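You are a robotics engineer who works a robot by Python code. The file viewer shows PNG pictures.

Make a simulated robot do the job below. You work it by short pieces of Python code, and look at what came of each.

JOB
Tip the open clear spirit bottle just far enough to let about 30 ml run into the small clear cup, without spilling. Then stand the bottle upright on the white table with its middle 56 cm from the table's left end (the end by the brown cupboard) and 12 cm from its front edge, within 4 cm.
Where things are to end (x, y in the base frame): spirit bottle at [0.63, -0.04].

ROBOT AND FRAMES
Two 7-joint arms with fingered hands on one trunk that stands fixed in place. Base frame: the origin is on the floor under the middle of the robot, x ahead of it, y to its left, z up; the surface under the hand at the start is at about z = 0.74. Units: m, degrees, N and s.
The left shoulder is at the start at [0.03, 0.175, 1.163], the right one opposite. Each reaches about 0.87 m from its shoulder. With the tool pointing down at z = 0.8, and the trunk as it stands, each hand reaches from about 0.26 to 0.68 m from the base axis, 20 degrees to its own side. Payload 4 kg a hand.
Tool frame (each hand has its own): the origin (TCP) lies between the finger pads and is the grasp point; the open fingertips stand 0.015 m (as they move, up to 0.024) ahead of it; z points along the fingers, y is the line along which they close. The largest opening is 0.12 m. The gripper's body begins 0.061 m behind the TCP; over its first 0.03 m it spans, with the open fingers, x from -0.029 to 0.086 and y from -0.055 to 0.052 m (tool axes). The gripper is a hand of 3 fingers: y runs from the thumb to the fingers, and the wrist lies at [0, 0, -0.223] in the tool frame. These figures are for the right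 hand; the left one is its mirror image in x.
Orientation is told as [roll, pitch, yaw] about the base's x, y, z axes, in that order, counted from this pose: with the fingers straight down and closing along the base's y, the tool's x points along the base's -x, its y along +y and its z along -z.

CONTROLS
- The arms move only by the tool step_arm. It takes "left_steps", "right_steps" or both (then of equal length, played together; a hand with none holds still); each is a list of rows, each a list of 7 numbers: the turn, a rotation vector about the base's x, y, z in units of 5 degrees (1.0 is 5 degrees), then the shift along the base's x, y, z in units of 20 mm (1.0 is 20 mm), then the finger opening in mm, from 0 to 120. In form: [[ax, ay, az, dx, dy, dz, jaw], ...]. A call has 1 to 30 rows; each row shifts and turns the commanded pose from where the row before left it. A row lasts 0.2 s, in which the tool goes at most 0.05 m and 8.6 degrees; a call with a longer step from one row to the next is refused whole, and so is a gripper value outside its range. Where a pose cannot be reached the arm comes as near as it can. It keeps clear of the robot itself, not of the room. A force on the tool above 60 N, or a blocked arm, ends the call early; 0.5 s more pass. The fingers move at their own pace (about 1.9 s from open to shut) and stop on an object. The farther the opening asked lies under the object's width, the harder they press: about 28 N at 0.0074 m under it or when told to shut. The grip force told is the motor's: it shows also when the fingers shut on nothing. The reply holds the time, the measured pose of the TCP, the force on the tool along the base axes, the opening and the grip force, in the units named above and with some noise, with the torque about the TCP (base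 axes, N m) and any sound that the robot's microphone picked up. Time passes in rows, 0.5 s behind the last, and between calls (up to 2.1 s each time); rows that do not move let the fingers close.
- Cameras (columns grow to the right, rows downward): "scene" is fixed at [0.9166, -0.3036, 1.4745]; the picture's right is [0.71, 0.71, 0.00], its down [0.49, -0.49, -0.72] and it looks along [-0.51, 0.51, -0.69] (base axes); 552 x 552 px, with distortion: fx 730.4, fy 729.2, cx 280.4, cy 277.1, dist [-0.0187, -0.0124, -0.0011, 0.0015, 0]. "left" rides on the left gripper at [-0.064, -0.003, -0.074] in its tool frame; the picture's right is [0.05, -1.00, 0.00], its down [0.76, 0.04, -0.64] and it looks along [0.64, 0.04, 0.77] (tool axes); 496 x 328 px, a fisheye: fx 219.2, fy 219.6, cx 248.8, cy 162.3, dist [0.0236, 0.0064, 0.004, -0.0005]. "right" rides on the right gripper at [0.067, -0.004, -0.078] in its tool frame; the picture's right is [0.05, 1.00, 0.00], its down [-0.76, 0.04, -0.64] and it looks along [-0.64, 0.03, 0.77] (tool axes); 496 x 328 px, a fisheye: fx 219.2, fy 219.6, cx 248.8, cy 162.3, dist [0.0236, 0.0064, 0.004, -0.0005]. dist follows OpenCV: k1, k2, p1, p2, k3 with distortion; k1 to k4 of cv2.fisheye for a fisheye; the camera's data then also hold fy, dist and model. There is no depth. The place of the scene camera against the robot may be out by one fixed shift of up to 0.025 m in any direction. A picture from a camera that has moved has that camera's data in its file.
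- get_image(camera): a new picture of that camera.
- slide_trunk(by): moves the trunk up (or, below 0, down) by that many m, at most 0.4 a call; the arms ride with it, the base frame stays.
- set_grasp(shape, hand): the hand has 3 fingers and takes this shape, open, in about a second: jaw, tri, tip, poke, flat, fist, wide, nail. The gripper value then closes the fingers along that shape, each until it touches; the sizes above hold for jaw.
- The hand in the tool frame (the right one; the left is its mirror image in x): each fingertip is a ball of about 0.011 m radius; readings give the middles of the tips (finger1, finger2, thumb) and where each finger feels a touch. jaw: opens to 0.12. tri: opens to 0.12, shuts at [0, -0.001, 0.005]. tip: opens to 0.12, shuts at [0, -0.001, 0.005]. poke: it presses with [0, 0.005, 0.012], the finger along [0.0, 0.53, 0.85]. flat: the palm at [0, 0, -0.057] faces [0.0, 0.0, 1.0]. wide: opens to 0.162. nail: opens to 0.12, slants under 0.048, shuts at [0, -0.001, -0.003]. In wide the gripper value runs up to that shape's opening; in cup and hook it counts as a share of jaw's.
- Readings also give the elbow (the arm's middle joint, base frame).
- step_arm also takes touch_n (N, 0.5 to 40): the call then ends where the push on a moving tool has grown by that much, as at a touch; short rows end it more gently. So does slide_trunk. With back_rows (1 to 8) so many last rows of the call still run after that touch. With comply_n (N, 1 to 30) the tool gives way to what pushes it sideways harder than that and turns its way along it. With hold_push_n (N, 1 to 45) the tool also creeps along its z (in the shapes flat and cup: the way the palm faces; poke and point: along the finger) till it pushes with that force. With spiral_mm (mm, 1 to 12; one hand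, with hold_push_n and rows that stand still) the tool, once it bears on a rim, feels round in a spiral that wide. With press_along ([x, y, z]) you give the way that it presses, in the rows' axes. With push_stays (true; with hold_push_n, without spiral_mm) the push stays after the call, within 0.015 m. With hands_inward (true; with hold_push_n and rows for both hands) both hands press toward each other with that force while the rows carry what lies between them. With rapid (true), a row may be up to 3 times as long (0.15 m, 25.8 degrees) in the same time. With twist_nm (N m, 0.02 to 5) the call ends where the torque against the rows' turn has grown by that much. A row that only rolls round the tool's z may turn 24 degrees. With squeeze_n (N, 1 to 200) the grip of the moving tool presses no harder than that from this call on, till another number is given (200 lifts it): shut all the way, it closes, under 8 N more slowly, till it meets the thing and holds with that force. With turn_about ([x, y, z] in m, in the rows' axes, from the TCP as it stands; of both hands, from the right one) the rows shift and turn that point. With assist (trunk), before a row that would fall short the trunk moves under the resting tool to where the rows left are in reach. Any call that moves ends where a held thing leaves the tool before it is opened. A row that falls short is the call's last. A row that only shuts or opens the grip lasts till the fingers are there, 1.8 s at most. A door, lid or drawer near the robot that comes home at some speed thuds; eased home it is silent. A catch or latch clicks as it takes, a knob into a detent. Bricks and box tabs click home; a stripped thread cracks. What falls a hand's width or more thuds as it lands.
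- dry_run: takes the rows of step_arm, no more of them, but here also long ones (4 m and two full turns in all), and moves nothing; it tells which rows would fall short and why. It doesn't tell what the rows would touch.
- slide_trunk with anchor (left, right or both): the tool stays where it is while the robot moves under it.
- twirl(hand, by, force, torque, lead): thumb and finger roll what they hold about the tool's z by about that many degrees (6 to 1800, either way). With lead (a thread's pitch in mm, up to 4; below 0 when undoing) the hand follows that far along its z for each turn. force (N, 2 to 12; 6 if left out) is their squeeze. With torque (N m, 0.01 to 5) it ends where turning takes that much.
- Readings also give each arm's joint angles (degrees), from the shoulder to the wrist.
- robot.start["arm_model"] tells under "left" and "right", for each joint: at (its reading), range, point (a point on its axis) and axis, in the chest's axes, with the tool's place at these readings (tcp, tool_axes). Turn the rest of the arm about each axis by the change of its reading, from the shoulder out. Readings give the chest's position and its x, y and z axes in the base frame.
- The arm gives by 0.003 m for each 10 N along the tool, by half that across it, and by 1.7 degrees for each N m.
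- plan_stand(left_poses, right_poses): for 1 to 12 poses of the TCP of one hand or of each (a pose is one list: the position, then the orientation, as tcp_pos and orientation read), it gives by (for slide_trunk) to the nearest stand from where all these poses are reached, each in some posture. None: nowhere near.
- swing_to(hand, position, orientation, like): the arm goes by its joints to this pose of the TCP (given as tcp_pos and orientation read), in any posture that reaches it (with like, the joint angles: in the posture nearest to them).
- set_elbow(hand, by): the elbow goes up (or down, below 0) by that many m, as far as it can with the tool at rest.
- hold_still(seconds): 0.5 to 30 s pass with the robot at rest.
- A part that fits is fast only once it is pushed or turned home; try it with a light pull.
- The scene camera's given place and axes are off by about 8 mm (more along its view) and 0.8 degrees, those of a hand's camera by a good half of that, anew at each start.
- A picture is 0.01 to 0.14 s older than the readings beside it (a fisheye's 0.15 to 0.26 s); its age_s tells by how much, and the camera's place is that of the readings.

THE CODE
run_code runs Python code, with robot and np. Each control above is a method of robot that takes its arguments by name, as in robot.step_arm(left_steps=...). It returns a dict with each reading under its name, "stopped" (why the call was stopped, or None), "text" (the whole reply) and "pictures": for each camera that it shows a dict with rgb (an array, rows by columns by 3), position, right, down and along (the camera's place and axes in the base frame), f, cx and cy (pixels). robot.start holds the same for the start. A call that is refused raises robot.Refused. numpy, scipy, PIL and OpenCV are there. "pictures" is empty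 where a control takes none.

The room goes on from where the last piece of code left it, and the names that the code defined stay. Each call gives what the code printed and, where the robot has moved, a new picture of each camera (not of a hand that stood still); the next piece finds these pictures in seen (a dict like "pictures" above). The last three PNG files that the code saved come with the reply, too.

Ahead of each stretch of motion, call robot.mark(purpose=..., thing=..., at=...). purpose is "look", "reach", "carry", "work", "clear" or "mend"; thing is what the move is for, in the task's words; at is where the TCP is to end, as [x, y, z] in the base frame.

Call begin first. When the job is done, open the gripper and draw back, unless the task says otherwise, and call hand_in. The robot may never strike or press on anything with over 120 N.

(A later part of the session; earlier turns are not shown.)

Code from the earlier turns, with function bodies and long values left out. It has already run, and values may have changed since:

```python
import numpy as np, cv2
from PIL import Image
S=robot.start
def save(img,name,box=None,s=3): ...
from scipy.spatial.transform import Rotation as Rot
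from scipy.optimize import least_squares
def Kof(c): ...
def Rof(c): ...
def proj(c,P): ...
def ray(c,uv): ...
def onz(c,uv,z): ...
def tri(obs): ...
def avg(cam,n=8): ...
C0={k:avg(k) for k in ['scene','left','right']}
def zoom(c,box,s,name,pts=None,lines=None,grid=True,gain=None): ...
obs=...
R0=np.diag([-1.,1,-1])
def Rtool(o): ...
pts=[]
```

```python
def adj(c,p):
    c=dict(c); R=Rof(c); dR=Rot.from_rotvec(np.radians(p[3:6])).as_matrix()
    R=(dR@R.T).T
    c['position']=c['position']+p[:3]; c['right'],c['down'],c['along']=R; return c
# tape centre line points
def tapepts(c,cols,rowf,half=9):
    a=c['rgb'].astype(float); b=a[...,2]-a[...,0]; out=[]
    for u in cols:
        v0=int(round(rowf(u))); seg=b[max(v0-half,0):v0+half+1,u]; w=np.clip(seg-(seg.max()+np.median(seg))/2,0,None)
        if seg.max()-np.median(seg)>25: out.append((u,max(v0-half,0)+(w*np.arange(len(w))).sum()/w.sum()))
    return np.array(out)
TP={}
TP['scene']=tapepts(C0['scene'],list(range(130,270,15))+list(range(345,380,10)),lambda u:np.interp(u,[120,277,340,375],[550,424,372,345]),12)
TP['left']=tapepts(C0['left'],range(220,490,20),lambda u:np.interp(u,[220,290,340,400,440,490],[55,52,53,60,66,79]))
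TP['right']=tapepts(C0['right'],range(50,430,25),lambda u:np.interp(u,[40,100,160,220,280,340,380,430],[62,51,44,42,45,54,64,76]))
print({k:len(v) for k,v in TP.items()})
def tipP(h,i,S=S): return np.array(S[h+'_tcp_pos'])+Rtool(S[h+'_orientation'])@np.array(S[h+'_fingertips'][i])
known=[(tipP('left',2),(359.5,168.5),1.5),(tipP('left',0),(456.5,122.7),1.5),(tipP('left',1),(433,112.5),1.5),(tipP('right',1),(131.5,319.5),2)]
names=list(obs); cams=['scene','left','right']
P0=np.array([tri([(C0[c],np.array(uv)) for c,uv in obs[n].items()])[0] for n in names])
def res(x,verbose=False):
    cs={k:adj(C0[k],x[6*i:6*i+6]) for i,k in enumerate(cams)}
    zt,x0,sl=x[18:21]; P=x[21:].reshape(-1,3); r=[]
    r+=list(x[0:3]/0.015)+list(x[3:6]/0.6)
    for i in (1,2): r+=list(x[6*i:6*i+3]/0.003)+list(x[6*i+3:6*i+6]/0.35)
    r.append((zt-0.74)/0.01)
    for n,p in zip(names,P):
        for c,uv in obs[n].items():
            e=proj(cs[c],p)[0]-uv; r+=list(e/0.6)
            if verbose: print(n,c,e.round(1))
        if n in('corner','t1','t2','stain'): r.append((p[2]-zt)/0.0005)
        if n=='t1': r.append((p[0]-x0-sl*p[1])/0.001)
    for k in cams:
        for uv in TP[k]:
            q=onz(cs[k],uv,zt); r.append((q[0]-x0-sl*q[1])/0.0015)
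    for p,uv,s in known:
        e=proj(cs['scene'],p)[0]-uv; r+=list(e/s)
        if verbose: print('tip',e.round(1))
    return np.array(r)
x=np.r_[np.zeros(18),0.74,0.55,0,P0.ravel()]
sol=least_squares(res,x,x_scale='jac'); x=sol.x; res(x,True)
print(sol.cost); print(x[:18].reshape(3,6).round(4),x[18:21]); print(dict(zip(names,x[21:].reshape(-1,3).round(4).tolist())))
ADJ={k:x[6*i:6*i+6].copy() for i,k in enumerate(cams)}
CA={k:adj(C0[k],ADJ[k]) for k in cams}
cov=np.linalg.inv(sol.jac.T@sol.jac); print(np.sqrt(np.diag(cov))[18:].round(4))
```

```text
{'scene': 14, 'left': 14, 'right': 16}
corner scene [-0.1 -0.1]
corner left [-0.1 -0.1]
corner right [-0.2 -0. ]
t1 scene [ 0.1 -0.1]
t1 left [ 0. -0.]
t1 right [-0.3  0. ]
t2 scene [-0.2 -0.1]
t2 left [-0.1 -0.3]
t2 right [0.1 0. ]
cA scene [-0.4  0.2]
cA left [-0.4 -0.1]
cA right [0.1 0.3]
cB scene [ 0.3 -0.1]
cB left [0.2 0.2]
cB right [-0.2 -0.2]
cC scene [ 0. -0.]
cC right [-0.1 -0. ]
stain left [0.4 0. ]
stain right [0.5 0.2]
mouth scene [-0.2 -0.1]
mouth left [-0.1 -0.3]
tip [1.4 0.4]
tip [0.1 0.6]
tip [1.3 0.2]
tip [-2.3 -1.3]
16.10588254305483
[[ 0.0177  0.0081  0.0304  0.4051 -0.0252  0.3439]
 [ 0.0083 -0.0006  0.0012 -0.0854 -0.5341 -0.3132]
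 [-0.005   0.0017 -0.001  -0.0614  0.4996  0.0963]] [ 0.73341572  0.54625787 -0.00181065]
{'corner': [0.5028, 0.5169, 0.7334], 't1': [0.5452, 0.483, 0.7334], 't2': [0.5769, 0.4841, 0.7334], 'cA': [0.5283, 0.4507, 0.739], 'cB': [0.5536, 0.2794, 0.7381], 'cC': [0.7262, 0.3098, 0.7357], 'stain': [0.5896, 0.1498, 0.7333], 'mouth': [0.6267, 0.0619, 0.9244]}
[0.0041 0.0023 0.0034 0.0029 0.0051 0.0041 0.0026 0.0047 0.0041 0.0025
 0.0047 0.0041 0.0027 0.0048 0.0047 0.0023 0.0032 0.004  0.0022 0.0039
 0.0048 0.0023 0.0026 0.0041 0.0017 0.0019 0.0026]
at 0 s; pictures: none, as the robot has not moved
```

```python
def circ(cx,cy,z,r,n=73):
    t=np.linspace(0,2*np.pi,n); return np.c_[cx+r*np.cos(t),cy+r*np.sin(t),np.full(n,z)]
def zp(box,s,L): return np.array([(box[0]+x/s-.5,box[1]+y/s-.5) for x,y in L])
def fitc(c,uvs,z):
    Q=np.array([onz(c,uv,z)[:2] for uv in uvs])
    s=least_squares(lambda p:np.hypot(*(Q-p[:2]).T)-p[2],np.r_[Q.mean(0),0.02]); return s.x.round(4),np.abs(s.fun).max().round(4)
B=(265,350)
mouth_o=zp(B,7,[(217,178),(345,74),(480,180),(350,282),(255,105),(440,108),(445,250),(255,250)])
mouth_i=zp(B,7,[(245,178),(345,95),(453,180),(350,257)])
cup_rim=zp(B,7,[(931,335),(1085,216),(1259,365),(1115,484),(975,250),(1200,255),(1220,447),(985,432)])
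cup_bot=zp(B,7,[(924,490),(945,550),(1000,588),(1075,604),(1140,588),(1185,545)])
cup_inb=zp(B,7,[(968,425),(1000,400),(1045,392),(1110,407),(1165,455),(975,520),(1020,565),(1080,585)])
bot_b=zp(B,7,[(87,880),(115,965),(190,1040),(295,1070),(400,1043),(470,975),(500,890)])
sc=CA['scene']
print('mouth',fitc(sc,mouth_o,0.9244),fitc(sc,mouth_i,0.9244))
for z in (0.734,0.74): print('cupbot',z,fitc(sc,cup_bot,z),'botb',fitc(sc,bot_b,z))
for z in (0.77,0.775,0.78,0.785,0.79): print('cuprim',z,fitc(sc,cup_rim,z))
for z in (0.736,0.74,0.745): print('cupin',z,fitc(sc,cup_inb,z))
liq=zp(B,7,[(125,445),(200,385),(320,358),(440,385),(530,460),(320,668),(200,628),(450,630)])
for z in (0.83,0.84,0.85,0.86): print('liq',z,fitc(sc,liq,z))
liqL=zp((240,0),7,[(893,150),(930,60),(1030,8),(1125,150),(1090,245),(1020,292),(930,240)])
for z in (0.83,0.84,0.85,0.86): print('liqL',z,fitc(CA['left'],liqL,z))
liqR=zp((325,60),8,[(268,460),(310,375),(390,338),(470,355),(512,420),(490,505)])
for z in (0.83,0.84,0.85,0.86): print('liqR',z,fitc(CA['right'],liqR,z))
for uv,z in [((456,446),0.74),((456,446),0.78),((456,446),0.8),((370,550),0.78)]: print(onz(sc,uv,z).round(3))
for uv in [(261,143),(355,144.5)]:
  for z in (0.735,0.78,0.8): print(uv,onz(CA['right'],uv,z).round(3))
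for uv in [(277,114),(283,122),(213,102),(262,125)]: print(uv,onz(CA['right'],uv,0.75).round(3))
```

```text
mouth (array([0.6268, 0.0621, 0.0191]), np.float64(0.0003)) (array([0.6267, 0.0624, 0.0151]), np.float64(0.0))
cupbot 0.734 (array([0.667 , 0.2176, 0.0244]), np.float64(0.0007)) botb (array([0.6251, 0.0604, 0.0349]), np.float64(0.0007))
cupbot 0.74 (array([0.6691, 0.2136, 0.0242]), np.float64(0.0007)) botb (array([0.6275, 0.0577, 0.0347]), np.float64(0.0006))
cuprim 0.77 (array([0.665 , 0.2241, 0.0292]), np.float64(0.0007))
cuprim 0.775 (array([0.6669, 0.2206, 0.029 ]), np.float64(0.0007))
cuprim 0.78 (array([0.6687, 0.2171, 0.0288]), np.float64(0.0007))
cuprim 0.785 (array([0.6705, 0.2135, 0.0286]), np.float64(0.0007))
cuprim 0.79 (array([0.6724, 0.21  , 0.0284]), np.float64(0.0007))
cupin 0.736 (array([0.668 , 0.2191, 0.0206]), np.float64(0.0014))
cupin 0.74 (array([0.6694, 0.2164, 0.0205]), np.float64(0.0014))
cupin 0.745 (array([0.6711, 0.2131, 0.0204]), np.float64(0.0014))
liq 0.83 (array([0.6201, 0.069 , 0.0312]), np.float64(0.0031))
liq 0.84 (array([0.6248, 0.0636, 0.0307]), np.float64(0.003))
liq 0.85 (array([0.6294, 0.0582, 0.0303]), np.float64(0.003))
liq 0.86 (array([0.6341, 0.0528, 0.0298]), np.float64(0.0029))
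liqL 0.83 (array([0.6258, 0.0503, 0.0309]), np.float64(0.0018))
liqL 0.84 (array([0.626 , 0.0566, 0.03  ]), np.float64(0.0017))
liqL 0.85 (array([0.6262, 0.0629, 0.0291]), np.float64(0.0016))
liqL 0.86 (array([0.6264, 0.0691, 0.0281]), np.float64(0.0016))
liqR 0.83 (array([0.6361, 0.0725, 0.034 ]), np.float64(0.0014))
liqR 0.84 (array([0.6315, 0.0652, 0.033 ]), np.float64(0.0014))
liqR 0.85 (array([0.6269, 0.058 , 0.032 ]), np.float64(0.0013))
liqR 0.86 (array([0.6223, 0.0508, 0.0309]), np.float64(0.0013))
[0.728 0.218 0.74 ]
[0.739 0.191 0.78 ]
[0.744 0.178 0.8  ]
[0.751 0.023 0.78 ]
(261, 143) [ 0.774 -0.124  0.735]
(261, 143) [ 0.743 -0.129  0.78 ]
(261, 143) [ 0.73  -0.131  0.8  ]
(355, 144.5) [0.761 0.118 0.735]
(355, 144.5) [0.732 0.088 0.78 ]
(355, 144.5) [0.719 0.075 0.8  ]
(277, 114) [ 0.688 -0.098  0.75 ]
(283, 122) [ 0.706 -0.083  0.75 ]
(213, 102) [ 0.667 -0.232  0.75 ]
(262, 125) [ 0.716 -0.128  0.75 ]
at 0 s; pictures: none, as the robot has not moved
```

```python
BX,BY,ZT=0.6265,0.0615,0.734
def maxr(c,uvs,hs):
    # largest radius at each height allowed by silhouette rays
    out=[]
    for h in hs:
        out.append(min(np.hypot(*(onz(c,uv,ZT+h)[:2]-[BX,BY])) for uv in uvs))
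    return np.round(out,4)
def dens(p,n=10):
    p=np.array(p); t=np.linspace(0,len(p)-1,n*len(p)); return np.c_[np.interp(t,range(len(p)),p[:,0]),np.interp(t,range(len(p)),p[:,1])]
sL=dens(zp(B,7,[(215,150),(165,192),(135,228),(112,275),(100,340),(97,450),(92,600),(87,780),(87,880),(115,965),(190,1040)]))
sR=dens(zp(B,7,[(480,150),(520,190),(550,240),(570,305),(574,370),(563,470),(545,590),(522,750),(500,890),(470,975),(400,1043)]))
lA=dens(zp((240,0),7,[(697,100),(715,175),(770,225),(890,272),(1000,307),(1080,338),(1140,350),(1200,337),(1255,310)]))
lB=dens(zp((240,0),7,[(1160,0),(1210,25),(1255,70),(1285,110)]))
hs=np.arange(0.0,0.195,0.01)
print(hs)
for n,c,s in [('sL',sc,sL),('sR',sc,sR),('lA',CA['left'],lA),('lB',CA['left'],lB)]: print(n,maxr(c,s,hs))
zoom(C0['scene'],(265,350,365,510),8,'a.png',gain=2.5)
zoom(C0['left'],(330,0,440,60),12,'c.png',gain=2.5)
zoom(C0['scene'],(385,370,455,445),14,'b.png',gain=3)
```

```text
[0.   0.01 0.02 0.03 0.04 0.05 0.06 0.07 0.08 0.09 0.1  0.11 0.12 0.13
 0.14 0.15 0.16 0.17 0.18 0.19]
sL [0.0345 0.0369 0.0369 0.0369 0.0368 0.0367 0.0365 0.0364 0.0363 0.0361
 0.0359 0.0358 0.0356 0.0354 0.0353 0.035  0.0331 0.0279 0.0227 0.0193]
sR [0.032  0.0332 0.0337 0.034  0.0342 0.0345 0.0347 0.0349 0.0351 0.0352
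 0.0355 0.0357 0.0359 0.0361 0.0361 0.0359 0.0344 0.0307 0.0251 0.0208]
lA [0.0278 0.0315 0.0338 0.0343 0.0345 0.0347 0.0349 0.035  0.0351 0.0348
 0.0345 0.0342 0.0339 0.0337 0.0337 0.0336 0.0327 0.0293 0.0241 0.0192]
lB [0.1265 0.1194 0.1123 0.1053 0.0983 0.0914 0.0846 0.0778 0.0712 0.0648
 0.0586 0.0527 0.0472 0.0423 0.0382 0.0353 0.0329 0.0286 0.0234 0.0188]
at 0 s; pictures: a.png, c.png, b.png
```

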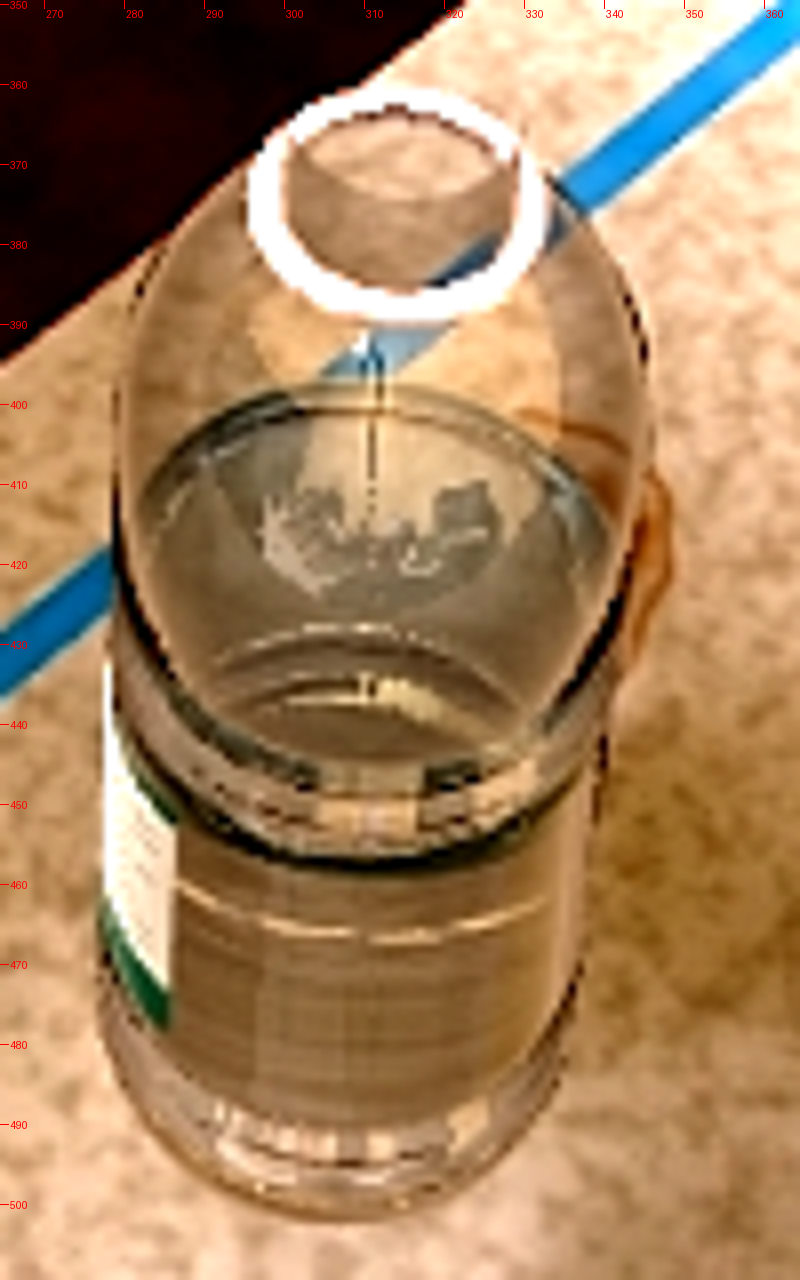

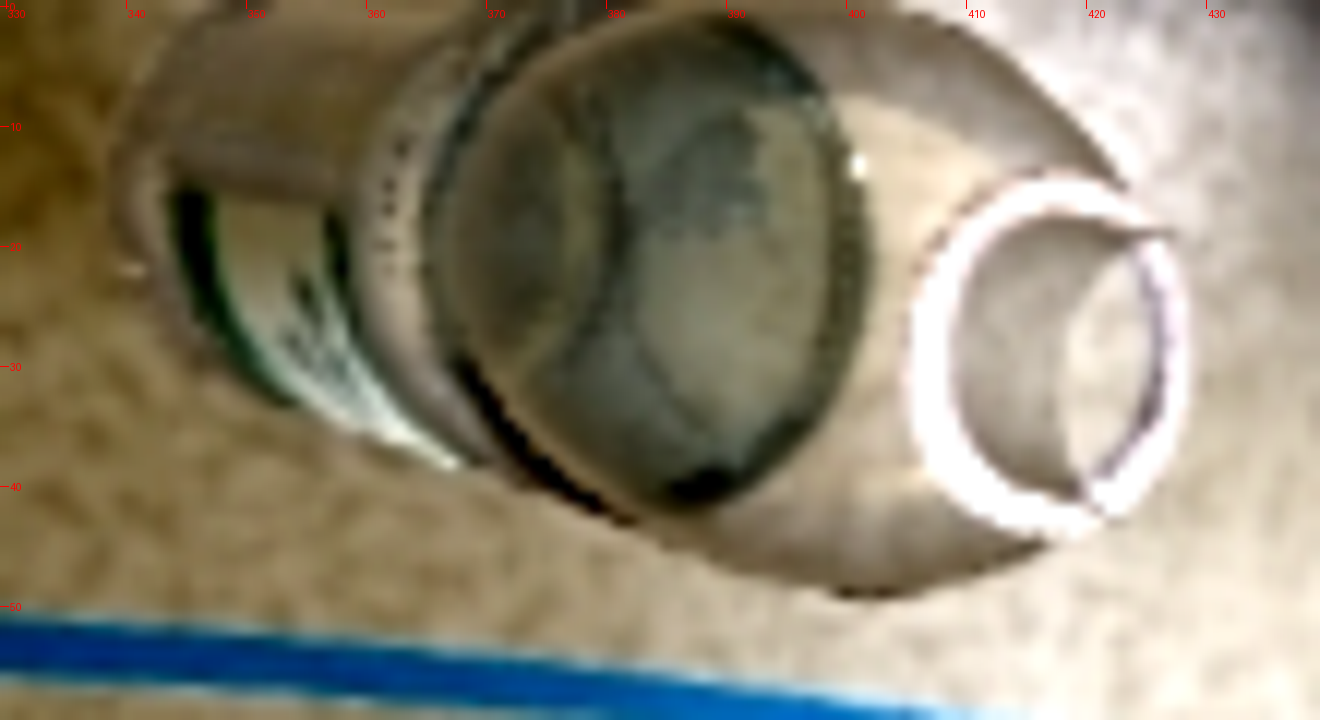

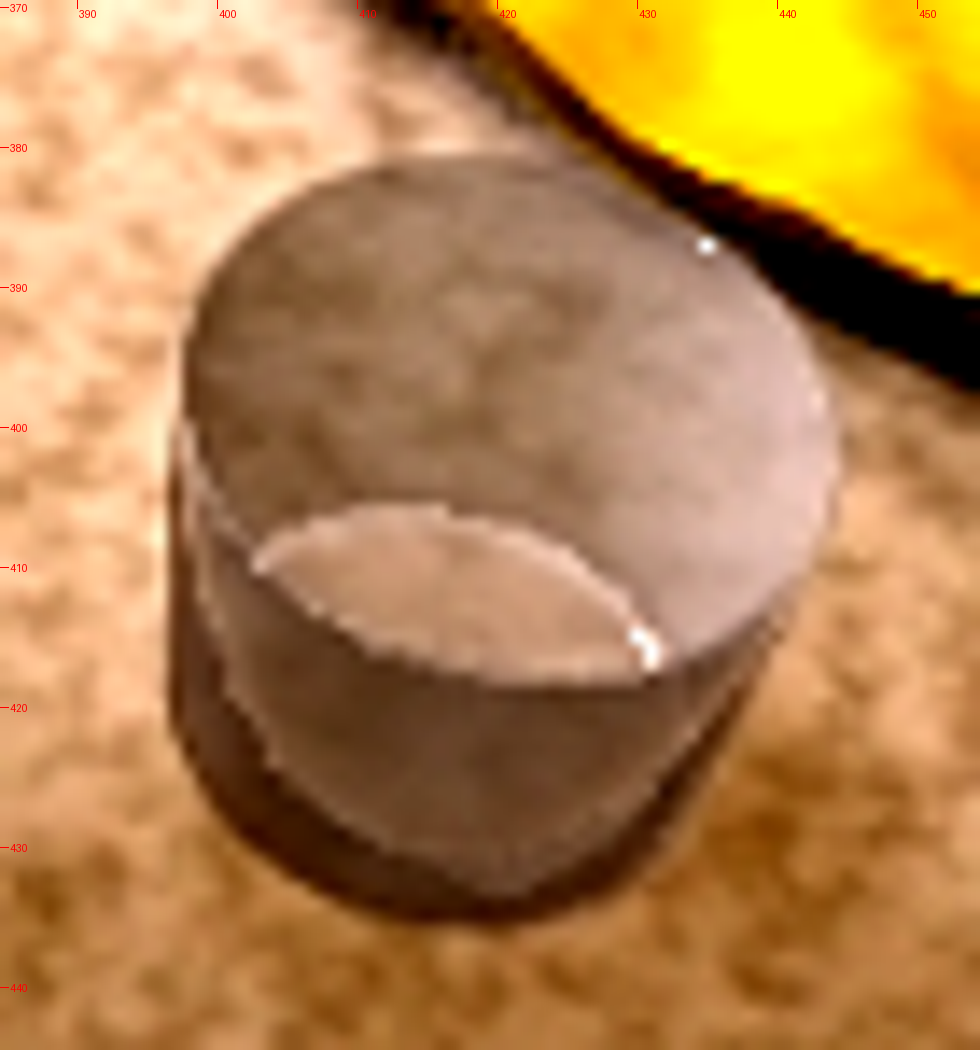

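```python
def seg_area(r,d):
    d=np.clip(d/np.maximum(r,1e-9),-1,1); return r*r*(np.pi/2+np.arcsin(d)+d*np.sqrt(1-d*d))
def cap(theta,ri=0.032,h0=0.004,rm=0.015,H=0.19):
    h=np.linspace(h0,H,500); r=np.interp(h,[0,0.15,0.16,0.168,0.175,0.19],[ri,ri,ri-0.003,ri-0.009,rm,rm])
    d=-rm+(H-h)/np.tan(np.radians(theta)); return np.trapezoid(seg_area(r,d),h)*1e6 if hasattr(np,'trapezoid') else np.trapz(seg_area(r,d),h)*1e6
for ri in (0.031,0.033):
    print(ri,'V0',[round(np.pi*ri*ri*(l-0.004)*1e6) for l in (0.105,0.112,0.12)],[(t,round(cap(t,ri))) for t in range(62,86,2)])
def Rgrasp(yaw,pitch=0):
    # left hand, fingers pointing along yaw, pitched down, camera on top
    return Rot.from_euler('z',yaw,degrees=True).as_matrix()@Rot.from_euler('y',-90+pitch,degrees=True).as_matrix()@R0
def ori(R): return Rot.from_matrix(R@R0.T).as_euler('xyz',degrees=True)
def rows_from(poses,p0,Rs):
    rows=[];p=np.array(p0);R=Rs
    for q,Q,j in poses:
        rv=Rot.from_matrix(Q@R.T).as_rotvec(degrees=True)/5; rows.append(list(rv)+list((np.array(q)-p)/0.02)+[j]); p=np.array(q);R=Q
    return [[float(v) for v in r] for r in rows]
# arm model
AM=S['arm_model']['left']; CH=np.array(S['chest position'])
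def fk(q,ch=CH):
    T=np.eye(4); pts=[]
    for i in range(7):
        a=np.array(AM['axis'][i]);a/=np.linalg.norm(a);p=np.array(AM['point'][i]); pts.append(T[:3,:3]@p+T[:3,3]+ch)
        R=Rot.from_rotvec(a*np.radians(q[i]-AM['at'][i])).as_matrix(); M=np.eye(4);M[:3,:3]=R;M[:3,3]=p-R@p; T=T@M
    return T[:3,:3]@np.array(AM['tcp'])+T[:3,3]+ch, T[:3,:3]@np.array(AM['tool_axes']).T, np.array(pts)
def ikstep(q,p,R,ch=CH):
    q0=np.array(q,float)
    def f(q):
        a,b,_=fk(q,ch); return np.r_[(a-p)*1000,Rot.from_matrix(b@R.T).as_rotvec(degrees=True)*3,(q-q0)*0.02]
    return least_squares(f,q0).x
from scipy.spatial.transform import Slerp
def interp(p0,Ra,p1,Rb,n):
    s=Slerp([0,1],Rot.from_matrix([Ra,Rb])); return [(p0+(p1-p0)*t,s(t).as_matrix()) for t in np.arange(1,n+1)/n]
pL=np.array(S['left_tcp_pos']);RL=Rtool(S['left_orientation'])
for yaw,pitch in [(-25,0),(-25,15),(-35,10)]:
    Rg=Rgrasp(yaw,pitch); f=np.array([np.cos(np.radians(yaw)),np.sin(np.radians(yaw)),0]); d=np.array([-f[1],f[0],0])
    G=np.array([BX,BY,ZT+0.11]); pre=G-0.09*f+[0,0,0.02]
    Rp=Rot.from_rotvec(-f*np.radians(78)).as_matrix()@Rg
    Pp=np.array([0.668,0.217,0.81])-0.08*d
    way=[(pre,Rg),(G,Rg),(Pp,Rp),(np.array([0.63,-0.04,G[2]]),Rg)]
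    q=np.array(S['left_joint angles']);a,b=pL,RL
    for p,R in way:
        for pp,RR in interp(a,b,p,R,10): q=ikstep(q,pp,RR)
        a,b=p,R; print(yaw,pitch,p.round(3),q.round(0),fk(q)[2][3].round(3),fk(q)[2][5].round(3))
    print(robot.dry_run(left_steps=rows_from([(p,R,120) for p,R in way],pL,RL))['text'])
```

```text
0.031 V0 [305, 326, 350] [(62, 446), (64, 438), (66, 429), (68, 418), (70, 405), (72, 389), (74, 369), (76, 344), (78, 312), (80, 277), (82, 241), (84, 204)]
0.033 V0 [346, 369, 397] [(62, 503), (64, 493), (66, 483), (68, 470), (70, 455), (72, 437), (74, 414), (76, 385), (78, 350), (80, 312), (82, 273), (84, 234)]
-25 0 [0.545 0.1   0.864] [ 19.  78.  -2. 108. -43. -88.  69.] [0.345 0.29  1.158] [0.343 0.194 0.864]
-25 0 [0.626 0.062 0.844] [ 14.  85.   2.  89. -39. -76.  74.] [0.355 0.251 1.13 ] [0.425 0.156 0.844]
-25 0 [0.634 0.144 0.81 ] [ 33.  88.  12.  79. -59. -65. 154.] [0.314 0.332 1.08 ] [0.432 0.239 0.81 ]
-25 0 [ 0.63  -0.04   0.844] [  4.  91.   5.  84. -27. -74.  69.] [0.362 0.18  1.119] [0.428 0.054 0.844]
every row is in reach
left fingertips at the last pose, as now bent (base frame): [[0.664, 0.022, 0.86], [0.664, 0.022, 0.83], [0.602, -0.106, 0.845]]
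-25 15 [0.545 0.1   0.864] [ 14.  69.  -3. 116. -34. -73.  70.] [0.344 0.279 1.218] [0.35  0.19  0.922]
-25 15 [0.626 0.062 0.844] [  9.  76.  -0.  97. -30. -61.  75.] [0.357 0.242 1.188] [0.432 0.152 0.902]
-25 15 [0.634 0.144 0.81 ] [ 31.  86.   7.  71. -77. -61. 174.] [0.318 0.331 1.091] [0.463 0.286 0.822]
-25 15 [ 0.63  -0.04   0.844] [ -5.  82.  -1.  92. -15. -61.  74.] [0.364 0.153 1.184] [0.435 0.051 0.902]
every row is in reach
left fingertips at the last pose, as now bent (base frame): [[0.667, 0.021, 0.858], [0.66, 0.024, 0.829], [0.602, -0.106, 0.844]]
-35 10 [0.553 0.113 0.864] [ 39.  72.  17. 108. -60. -54.  65.] [0.29  0.386 1.162] [0.373 0.239 0.903]
-35 10 [0.626 0.062 0.844] [ 31.  81.  20.  90. -57. -47.  69.] [0.324 0.332 1.127] [0.447 0.187 0.883]
-35 10 [0.622 0.151 0.81 ] [ 39.  88.  15.  68. -94. -58. 179.] [0.297 0.357 1.073] [0.464 0.308 0.818]
-35 10 [ 0.63  -0.04   0.844] [ 15.  85.  16.  87. -41. -53.  65.] [0.357 0.243 1.132] [0.45  0.086 0.883]
every row is in reach
left fingertips at the last pose, as now bent (base frame): [[0.676, 0.014, 0.858], [0.672, 0.017, 0.829], [0.591, -0.101, 0.844]]
at 0 s; pictures: scene
```

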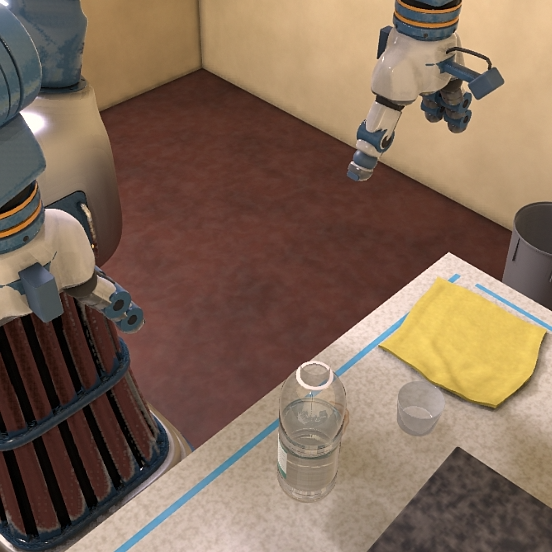

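```python
YAW=-22
f=np.array([np.cos(np.radians(YAW)),np.sin(np.radians(YAW)),0]); d=np.array([-f[1],f[0],0]); up=np.array([0,0,1.])
Rg=Rgrasp(YAW)
HG=0.105
G=np.array([BX,BY,ZT+HG]); pre=G-0.10*f+0.008*up
def bez(P,t):
    P=[np.array(p,float) for p in P]
    while len(P)>1: P=[a*(1-t)+b*t for a,b in zip(P[:-1],P[1:])]
    return P[0]
def ease(t): return t*t*(3-2*t)
def cur(r): return np.array(r['left_tcp_pos']),Rtool(r['left_orientation'])
n=20; sl=Slerp([0,1],Rot.from_matrix([RL,Rg]))
poses=[(bez([pL,pL+[-0.02,-0.05,-0.10],pre-0.05*f+0.02*up,pre],ease(t)),sl(ease(min(1,t*1.08))).as_matrix(),120) for t in np.arange(1,n+1)/n]
box=np.array([[x,y,z] for x in(-0.032,0.032) for y in(-0.084,0,0.084) for z in(-0.11,0.024)]+[[-0.1,0,-0.06],[-0.1,0,-0.1]])
print('min gap to bottle',min(np.hypot(*((p+box@R.T)[:,:2]-[BX,BY]).T).min() for p,R,_ in poses)-0.035,'min z',min((p+box@R.T)[:,2].min() for p,R,_ in poses))
rows=rows_from(poses,pL,RL)
print(np.max([np.linalg.norm(r[:3])*5 for r in rows]),np.max([np.linalg.norm(r[3:6])*.02 for r in rows]))
dr=robot.dry_run(left_steps=rows); print(dr['text'])
if 'every row is in reach' in dr['text']:
    robot.mark(purpose='reach',thing='spirit bottle',at=[float(v) for v in G])
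    r=robot.step_arm(left_steps=rows); print(r['text'])
```

```text
min gap to bottle 0.04100000000000005 min z 0.815
7.446713251626216 0.02635133614842443
every row is in reach
left fingertips at the last pose, as now bent (base frame): [[0.565, 0.163, 0.862], [0.565, 0.163, 0.832], [0.509, 0.031, 0.847]]
clock: 4.4
left_tcp_pos: [0.5335, 0.0979, 0.8474]
left_orientation: [-54.7, -89.8, 32.5]
left_wrist_force: [0.0, 0.3, -0.3]
left_moment: [0.02, 0.01, 0.0]
left_grip_width: 0.1199
left_gripper_force: 0.0
left_shape: jaw
left_fingertips: [[-0.0154, 0.0713, 0.0054], [0.0146, 0.0711, 0.005], [-0.0007, -0.0719, 0.0032]]
left_joint angles: [13.8, 81.4, -7.0, 108.6, -36.4, -94.6, 71.1]
left_elbow: [0.3515, 0.2578, 1.1466]
right_tcp_pos: [0.5527, -0.1685, 1.0867]
right_orientation: [0.0, 0.0, 0.1]
right_wrist_force: [0.1, 0.5, -0.1]
right_moment: [0.01, -0.01, 0.0]
right_grip_width: 0.1201
right_gripper_force: 0.1
right_shape: jaw
right_fingertips: [[0.0152, 0.07, 0.005], [-0.0145, 0.0706, 0.005], [-0.0008, -0.0719, 0.0024]]
right_joint angles: [1.2, 38.7, 11.9, 77.9, -29.2, 69.8, -69.9]
right_elbow: [0.2663, -0.255, 1.3851]
left joints allow a turn about the tool's z of: [310.0, -160.0]
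trunk travel left (down, up): [-0.225, 0.315]
chest position: [0.0003, 0.0007, 1.1613]
chest axes: [[1.0, -0.0002, -0.0004], [0.0002, 1.0, 0.0], [0.0004, 0.0, 1.0]]
at 4 s; pictures: scene, left
```

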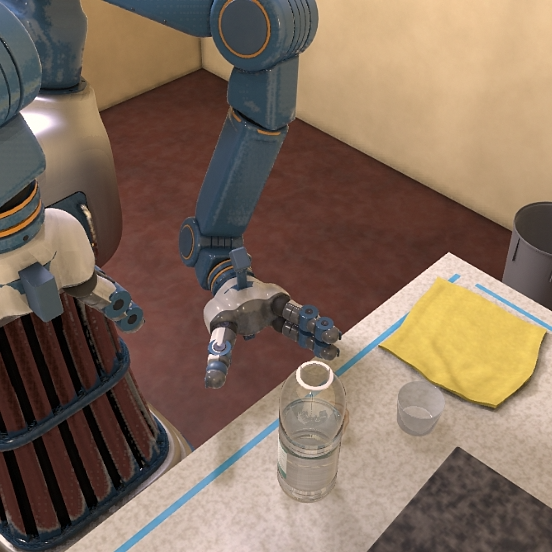

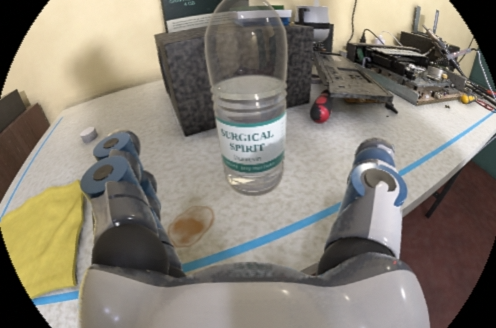

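```python
def handadj(c,ref='left'):
    # mount error of the first fit, carried along with the camera
    R0c=Rof(C0[ref]); R1=Rof(c); M=R1.T@R0c
    p=np.r_[M@ADJ[ref][:3],M@ADJ[ref][3:]]; return adj(c,p)
C1={k:avg(k) for k in ['scene','left']}
l1=handadj(C1['left']); print(C1['left']['position'],l1['position'])
lines=[proj(l1,circ(BX,BY,ZT+h,rr)) for h,rr in [(0,0.033),(0.112,0.032),(0.15,0.035),(0.19,0.019)]]+[proj(l1,circ(0.668,0.2175,z,rr)) for z,rr in[(0.734,0.024),(0.779,0.029)]]
zoom(C1['left'],(60,0,340,260),5,'a.png',lines=lines)
zoom(C1['left'],(180,0,320,210),6,'c.png')
pts=[proj(sc,tipP('left',i,r))[0] for i in range(3)]
zoom(C1['scene'],(180,270,370,410),7,'b.png',pts)
print(pts)
for uv in [(185,136),(310,103)]: print(onz(l1,uv,ZT))
print(tri([(l1,np.array((155,35.))),(sc,np.array((456,446.)))]))
```

```text
[0.4635 0.1248 0.9105] [0.46216595 0.12474343 0.91882669]
[array([332.41200851, 332.71859224]), array([330.69390861, 349.15018695]), array([218.01882526, 374.80783316])]
[0.7837527  0.11915355 0.734     ]
[ 0.79325408 -0.13422388  0.734     ]
(array([0.76951331, 0.12238306, 0.89705893]), [array([5.7, 2.1]), array([ 4.9, -6.5])])
at 4 s; pictures: a.png, c.png, b.png
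```

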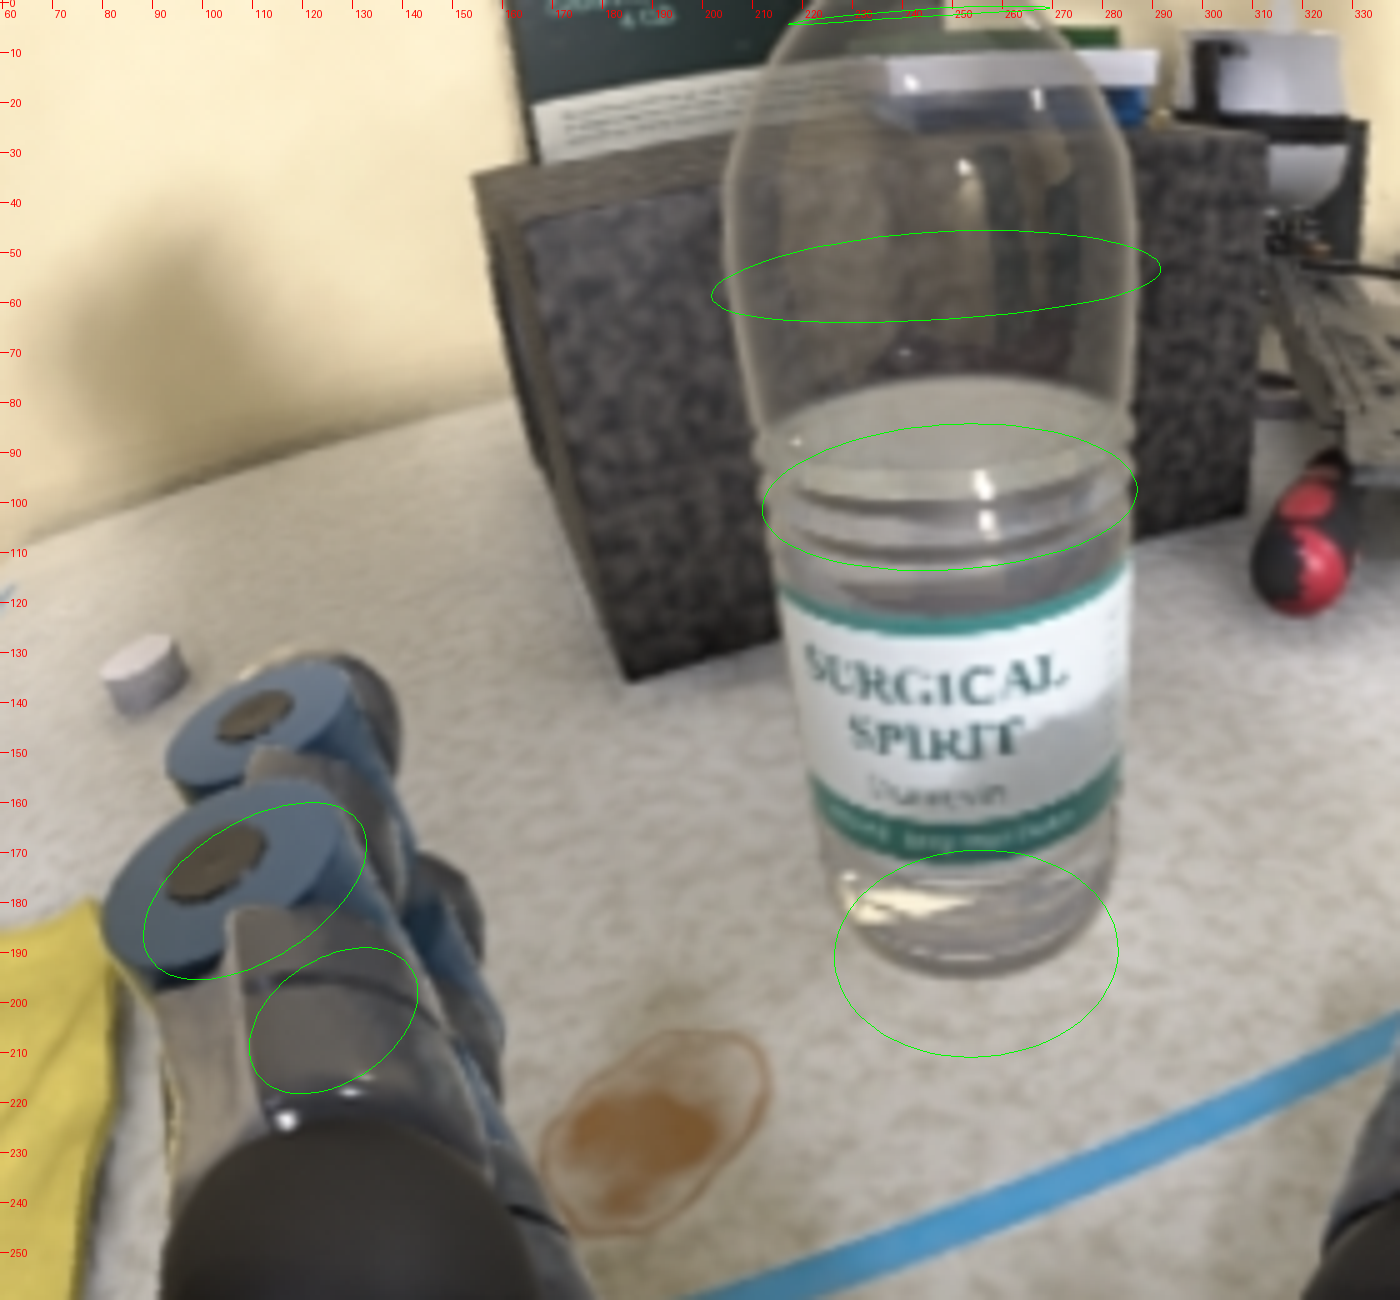

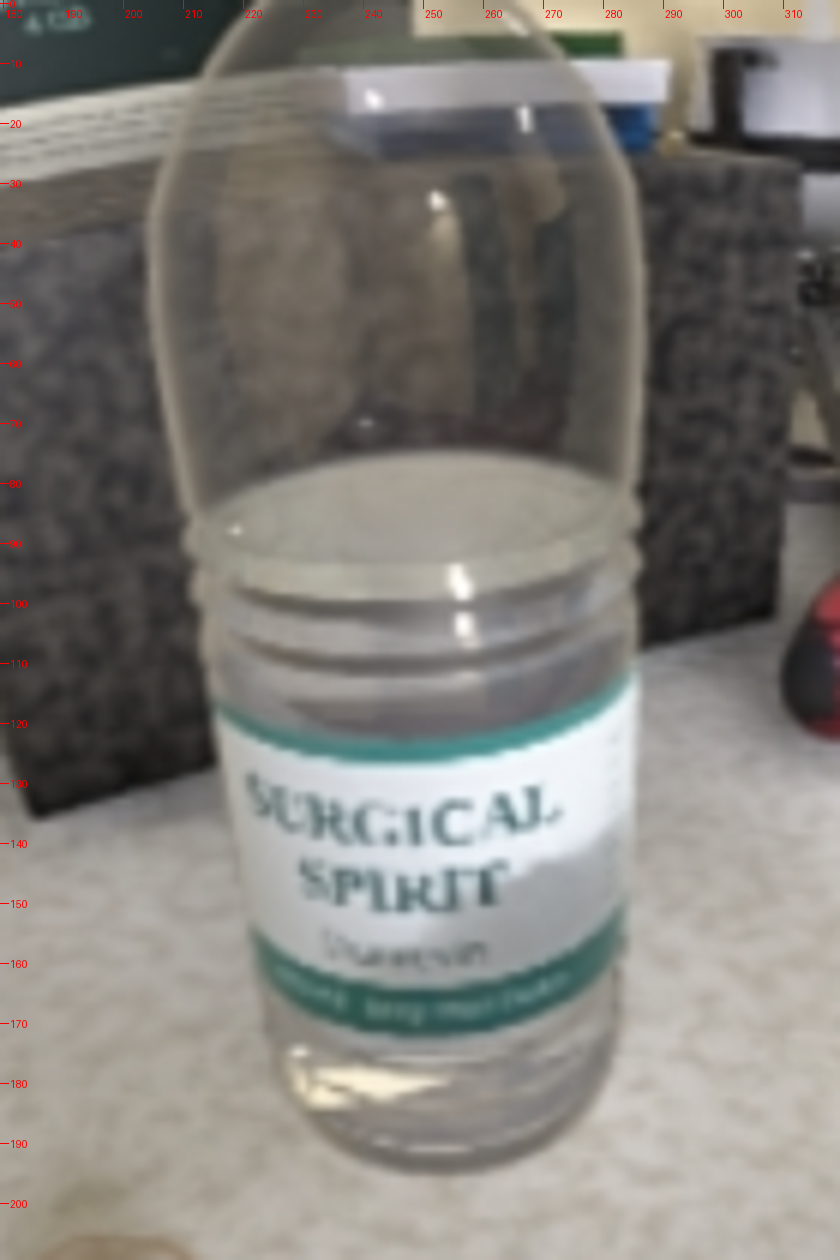

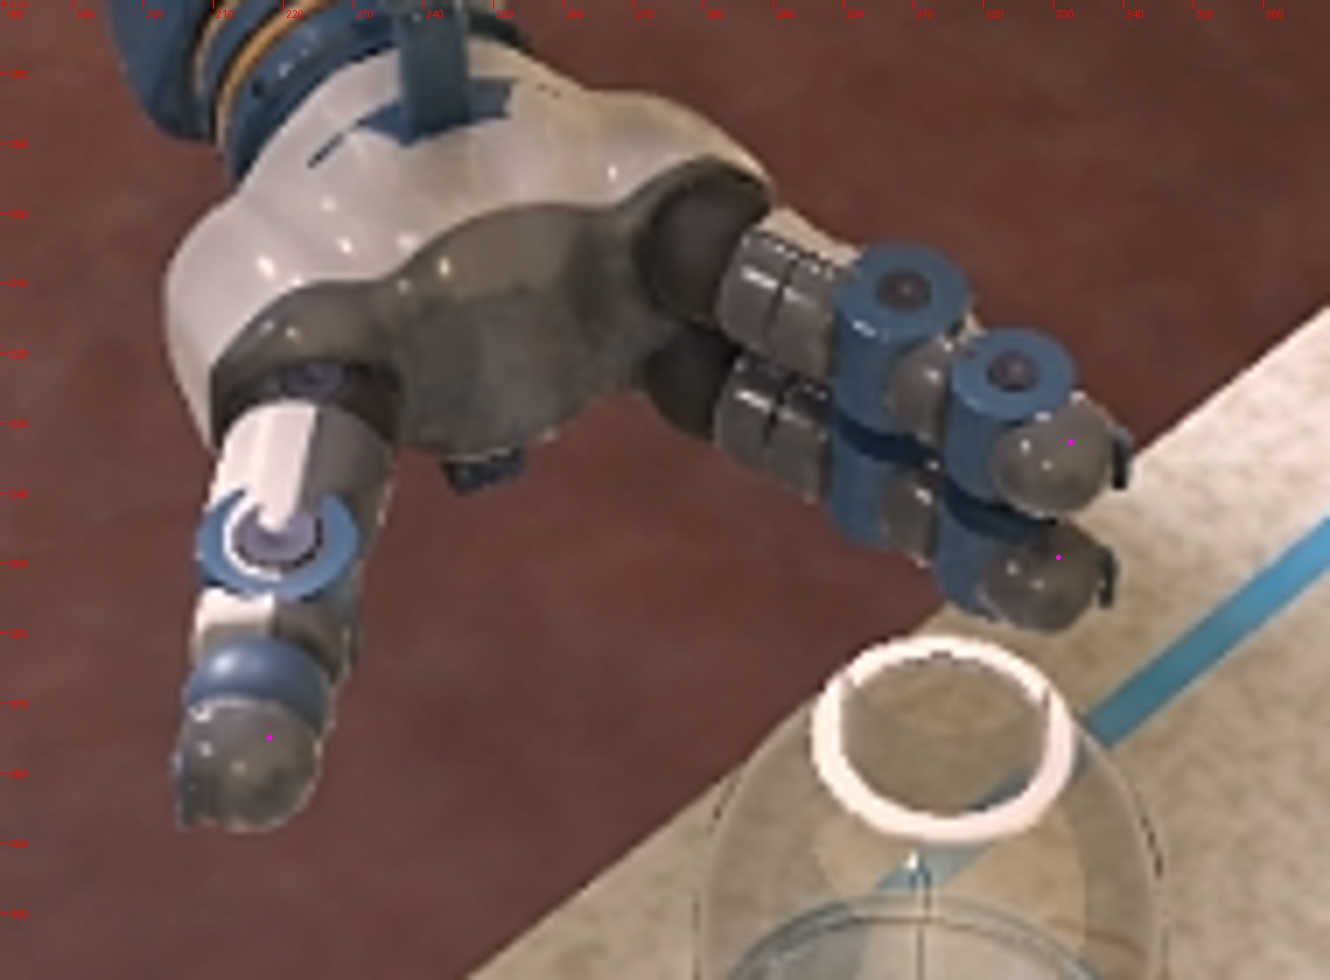

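```python
r1=r
VIEW={'scene':('scene',C0['scene']),'left':('left',C0['left']),'right':('right',C0['right']),'l1':('left',C1['left'])}
def cadj(c,p):
    R=Rof(c); return adj(c,np.r_[R.T@p[:3],R.T@p[3:]])
obs['stain']['l1']=(187.5,227.3)
obs['box']=dict(scene=(456,446),l1=(154.2,34.8))
obs['boxfoot']=dict(l1=(184.8,136.2))
TP['l1']=tapepts(C1['left'],list(range(215,335,15))+list(range(420,480,15)),lambda u:np.interp(u,[200,260,340,410,490],[261,237,205,160,115]),12)
print(TP['l1'].round(1))
known+= [(tipP('left',0,r1),(330.2,335.5),0.8),(tipP('left',1,r1),(328.1,352.1),0.8),(tipP('left',2,r1),(215.2,378.8),0.8)]
# silhouette points of the bottle's straight body
SIL={'l1':zp((180,0),6,[(152,300),(165,400),(214,700),(251,930),(647,300),(644,400),(638,680),(627,900)]),
     'scene':zp(B,7,[(98,420),(92,600),(87,800),(568,420),(543,600),(515,800)])}
def axdist(c,uv,b):
    v=ray(c,uv)[:2]; v/=np.linalg.norm(v); w=b-c['position'][:2]; return abs(v[0]*w[1]-v[1]*w[0])
names=[n for n in obs if len(obs[n])>1]
def views(x): return {k:cadj(c,x[6*cams.index(m):6*cams.index(m)+6]) for k,(m,c) in VIEW.items()}
def res(x,verbose=False):
    cs=views(x); zt,x0,sl,rb=x[18:22]; P=dict(zip(names,x[22:].reshape(-1,3))); r=[]
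    r+=list(x[0:3]/0.018)+list(x[3:6]/0.6)
    for i in (1,2): r+=list(x[6*i:6*i+3]/0.004)+list(x[6*i+3:6*i+6]/0.5)
    r.append((zt-0.74)/0.01)
    for n,p in P.items():
        for c,uv in obs[n].items():
            e=proj(cs[c],p)[0]-uv; r+=list(e/(1.0 if n in('stain','box') else 0.6))
            if verbose: print(n,c,e.round(1))
        if n in('corner','t1','t2','stain'): r.append((p[2]-zt)/0.0005)
        if n=='t1': r.append((p[0]-x0-sl*p[1])/0.001)
    for k in TP:
        e=[(lambda q:q[0]-x0-sl*q[1])(onz(cs[k],uv,zt)) for uv in TP[k]]; r+=list(np.array(e)/0.0015)
        if verbose: print('tape',k,np.round(e,4))
    for k in SIL:
        e=[axdist(cs[k],uv,P['mouth'][:2])-rb for uv in SIL[k]]; r+=list(np.array(e)/0.0012)
        if verbose: print('sil',k,np.round(e,4))
    for p,uv,s in known:
        e=proj(cs['scene'],p)[0]-uv; r+=list(e/s)
        if verbose: print('tip',e.round(1))
    return np.array(r)
x=np.r_[np.zeros(18),0.74,0.55,0,0.035,np.ravel([tri([(VIEW[c][1],np.array(uv)) for c,uv in obs[n].items()])[0] for n in names])]
sol=least_squares(res,x,x_scale='jac'); x=sol.x; res(x,True)
print(sol.cost); print(x[:18].reshape(3,6).round(4),x[18:22]); PP=dict(zip(names,x[22:].reshape(-1,3).round(4).tolist())); print(PP)
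CS=views(x); XF=x.copy(); sc=CS['scene']; l1=CS['l1']
print(onz(l1,obs['boxfoot']['l1'],x[18]))
```

```text
[[215.  257.7]
 [230.  252.1]
 [245.  246.6]
 [260.  241.1]
 [275.  235. ]
 [290.  228.6]
 [305.  222.2]
 [320.  214.9]
 [420.  161.2]
 [435.  151.9]
 [450.  142. ]
 [465.  131.8]]
corner scene [-0.2 -0.2]
corner left [-0.3 -0.3]
corner right [-0.2  0. ]
t1 scene [ 0.1 -0. ]
t1 left [-0.1 -0.2]
t1 right [-0.3 -0. ]
t2 scene [-0.2 -0.1]
t2 left [-0.1 -0.3]
t2 right [ 0.1 -0.1]
cA scene [-0.5  0.1]
cA left [-0.5 -0.2]
cA right [0.1 0.3]
cB scene [0.1 0. ]
cB left [0.1 0.1]
cB right [ 0.1 -0. ]
cC scene [-0.   0.1]
cC right [0.2 0. ]
stain left [0.8 0.3]
stain right [0.2 0.1]
stain l1 [-0.4 -0.1]
mouth scene [-0.9  0.3]
mouth left [ 0.7 -0.8]
box scene [ 3.1 -3.8]
box l1 [6.2 2.7]
tape scene [ 0.      0.0001  0.0002 -0.0001  0.0002  0.     -0.0001 -0.      0.0001
 -0.     -0.0001 -0.0001 -0.0002 -0.0003]
tape left [-0.0005 -0.0004 -0.0003 -0.0002 -0.0003 -0.0001 -0.0001 -0.0001  0.0001
  0.0001  0.0002  0.0003  0.0006  0.0005]
tape right [ 0.0001 -0.0002  0.0001  0.     -0.0001  0.0001  0.0001  0.0001 -0.
 -0.0001  0.0001  0.0002  0.      0.0002  0.0001  0.0002]
tape l1 [ 0.0006  0.0009  0.0008  0.0004  0.0004  0.0005  0.0002  0.0004 -0.0006
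 -0.0009 -0.0009 -0.0012]
sil l1 [-0.001  -0.001  -0.0018 -0.0019  0.0002 -0.      0.0001 -0.0001]
sil scene [0.0001 0.0005 0.0008 0.0018 0.0014 0.0009]
tip [1.7 1.8]
tip [1.4 1.6]
tip [2.3 1. ]
tip [-6.3  2.9]
tip [0.8 0.4]
tip [1.1 0.3]
tip [-0.2 -0.5]
67.59590984999903
[[ 1.520e-02 -2.120e-02 -1.430e-02  1.842e-01  3.121e-01 -6.685e-01]
 [ 4.000e-04 -3.000e-04 -1.110e-02  9.892e-01  1.408e-01  4.256e-01]
 [ 3.000e-03 -2.100e-03 -2.200e-03  2.037e-01  2.101e-01  6.500e-02]] [ 7.43357557e-01  5.49228897e-01 -6.19923678e-04  3.37564696e-02]
{'corner': [0.5067, 0.5109, 0.7434], 't1': [0.5485, 0.4776, 0.7434], 't2': [0.5794, 0.4789, 0.7433], 'cA': [0.5317, 0.4458, 0.7489], 'cB': [0.5567, 0.2766, 0.7483], 'cC': [0.7261, 0.306, 0.7475], 'stain': [0.5917, 0.1468, 0.7433], 'mouth': [0.6286, 0.0601, 0.9338], 'box': [0.7658, 0.1233, 0.8975]}
[0.7633811  0.11967072 0.74335756]
at 4 s; pictures: none, as the robot has not moved
```

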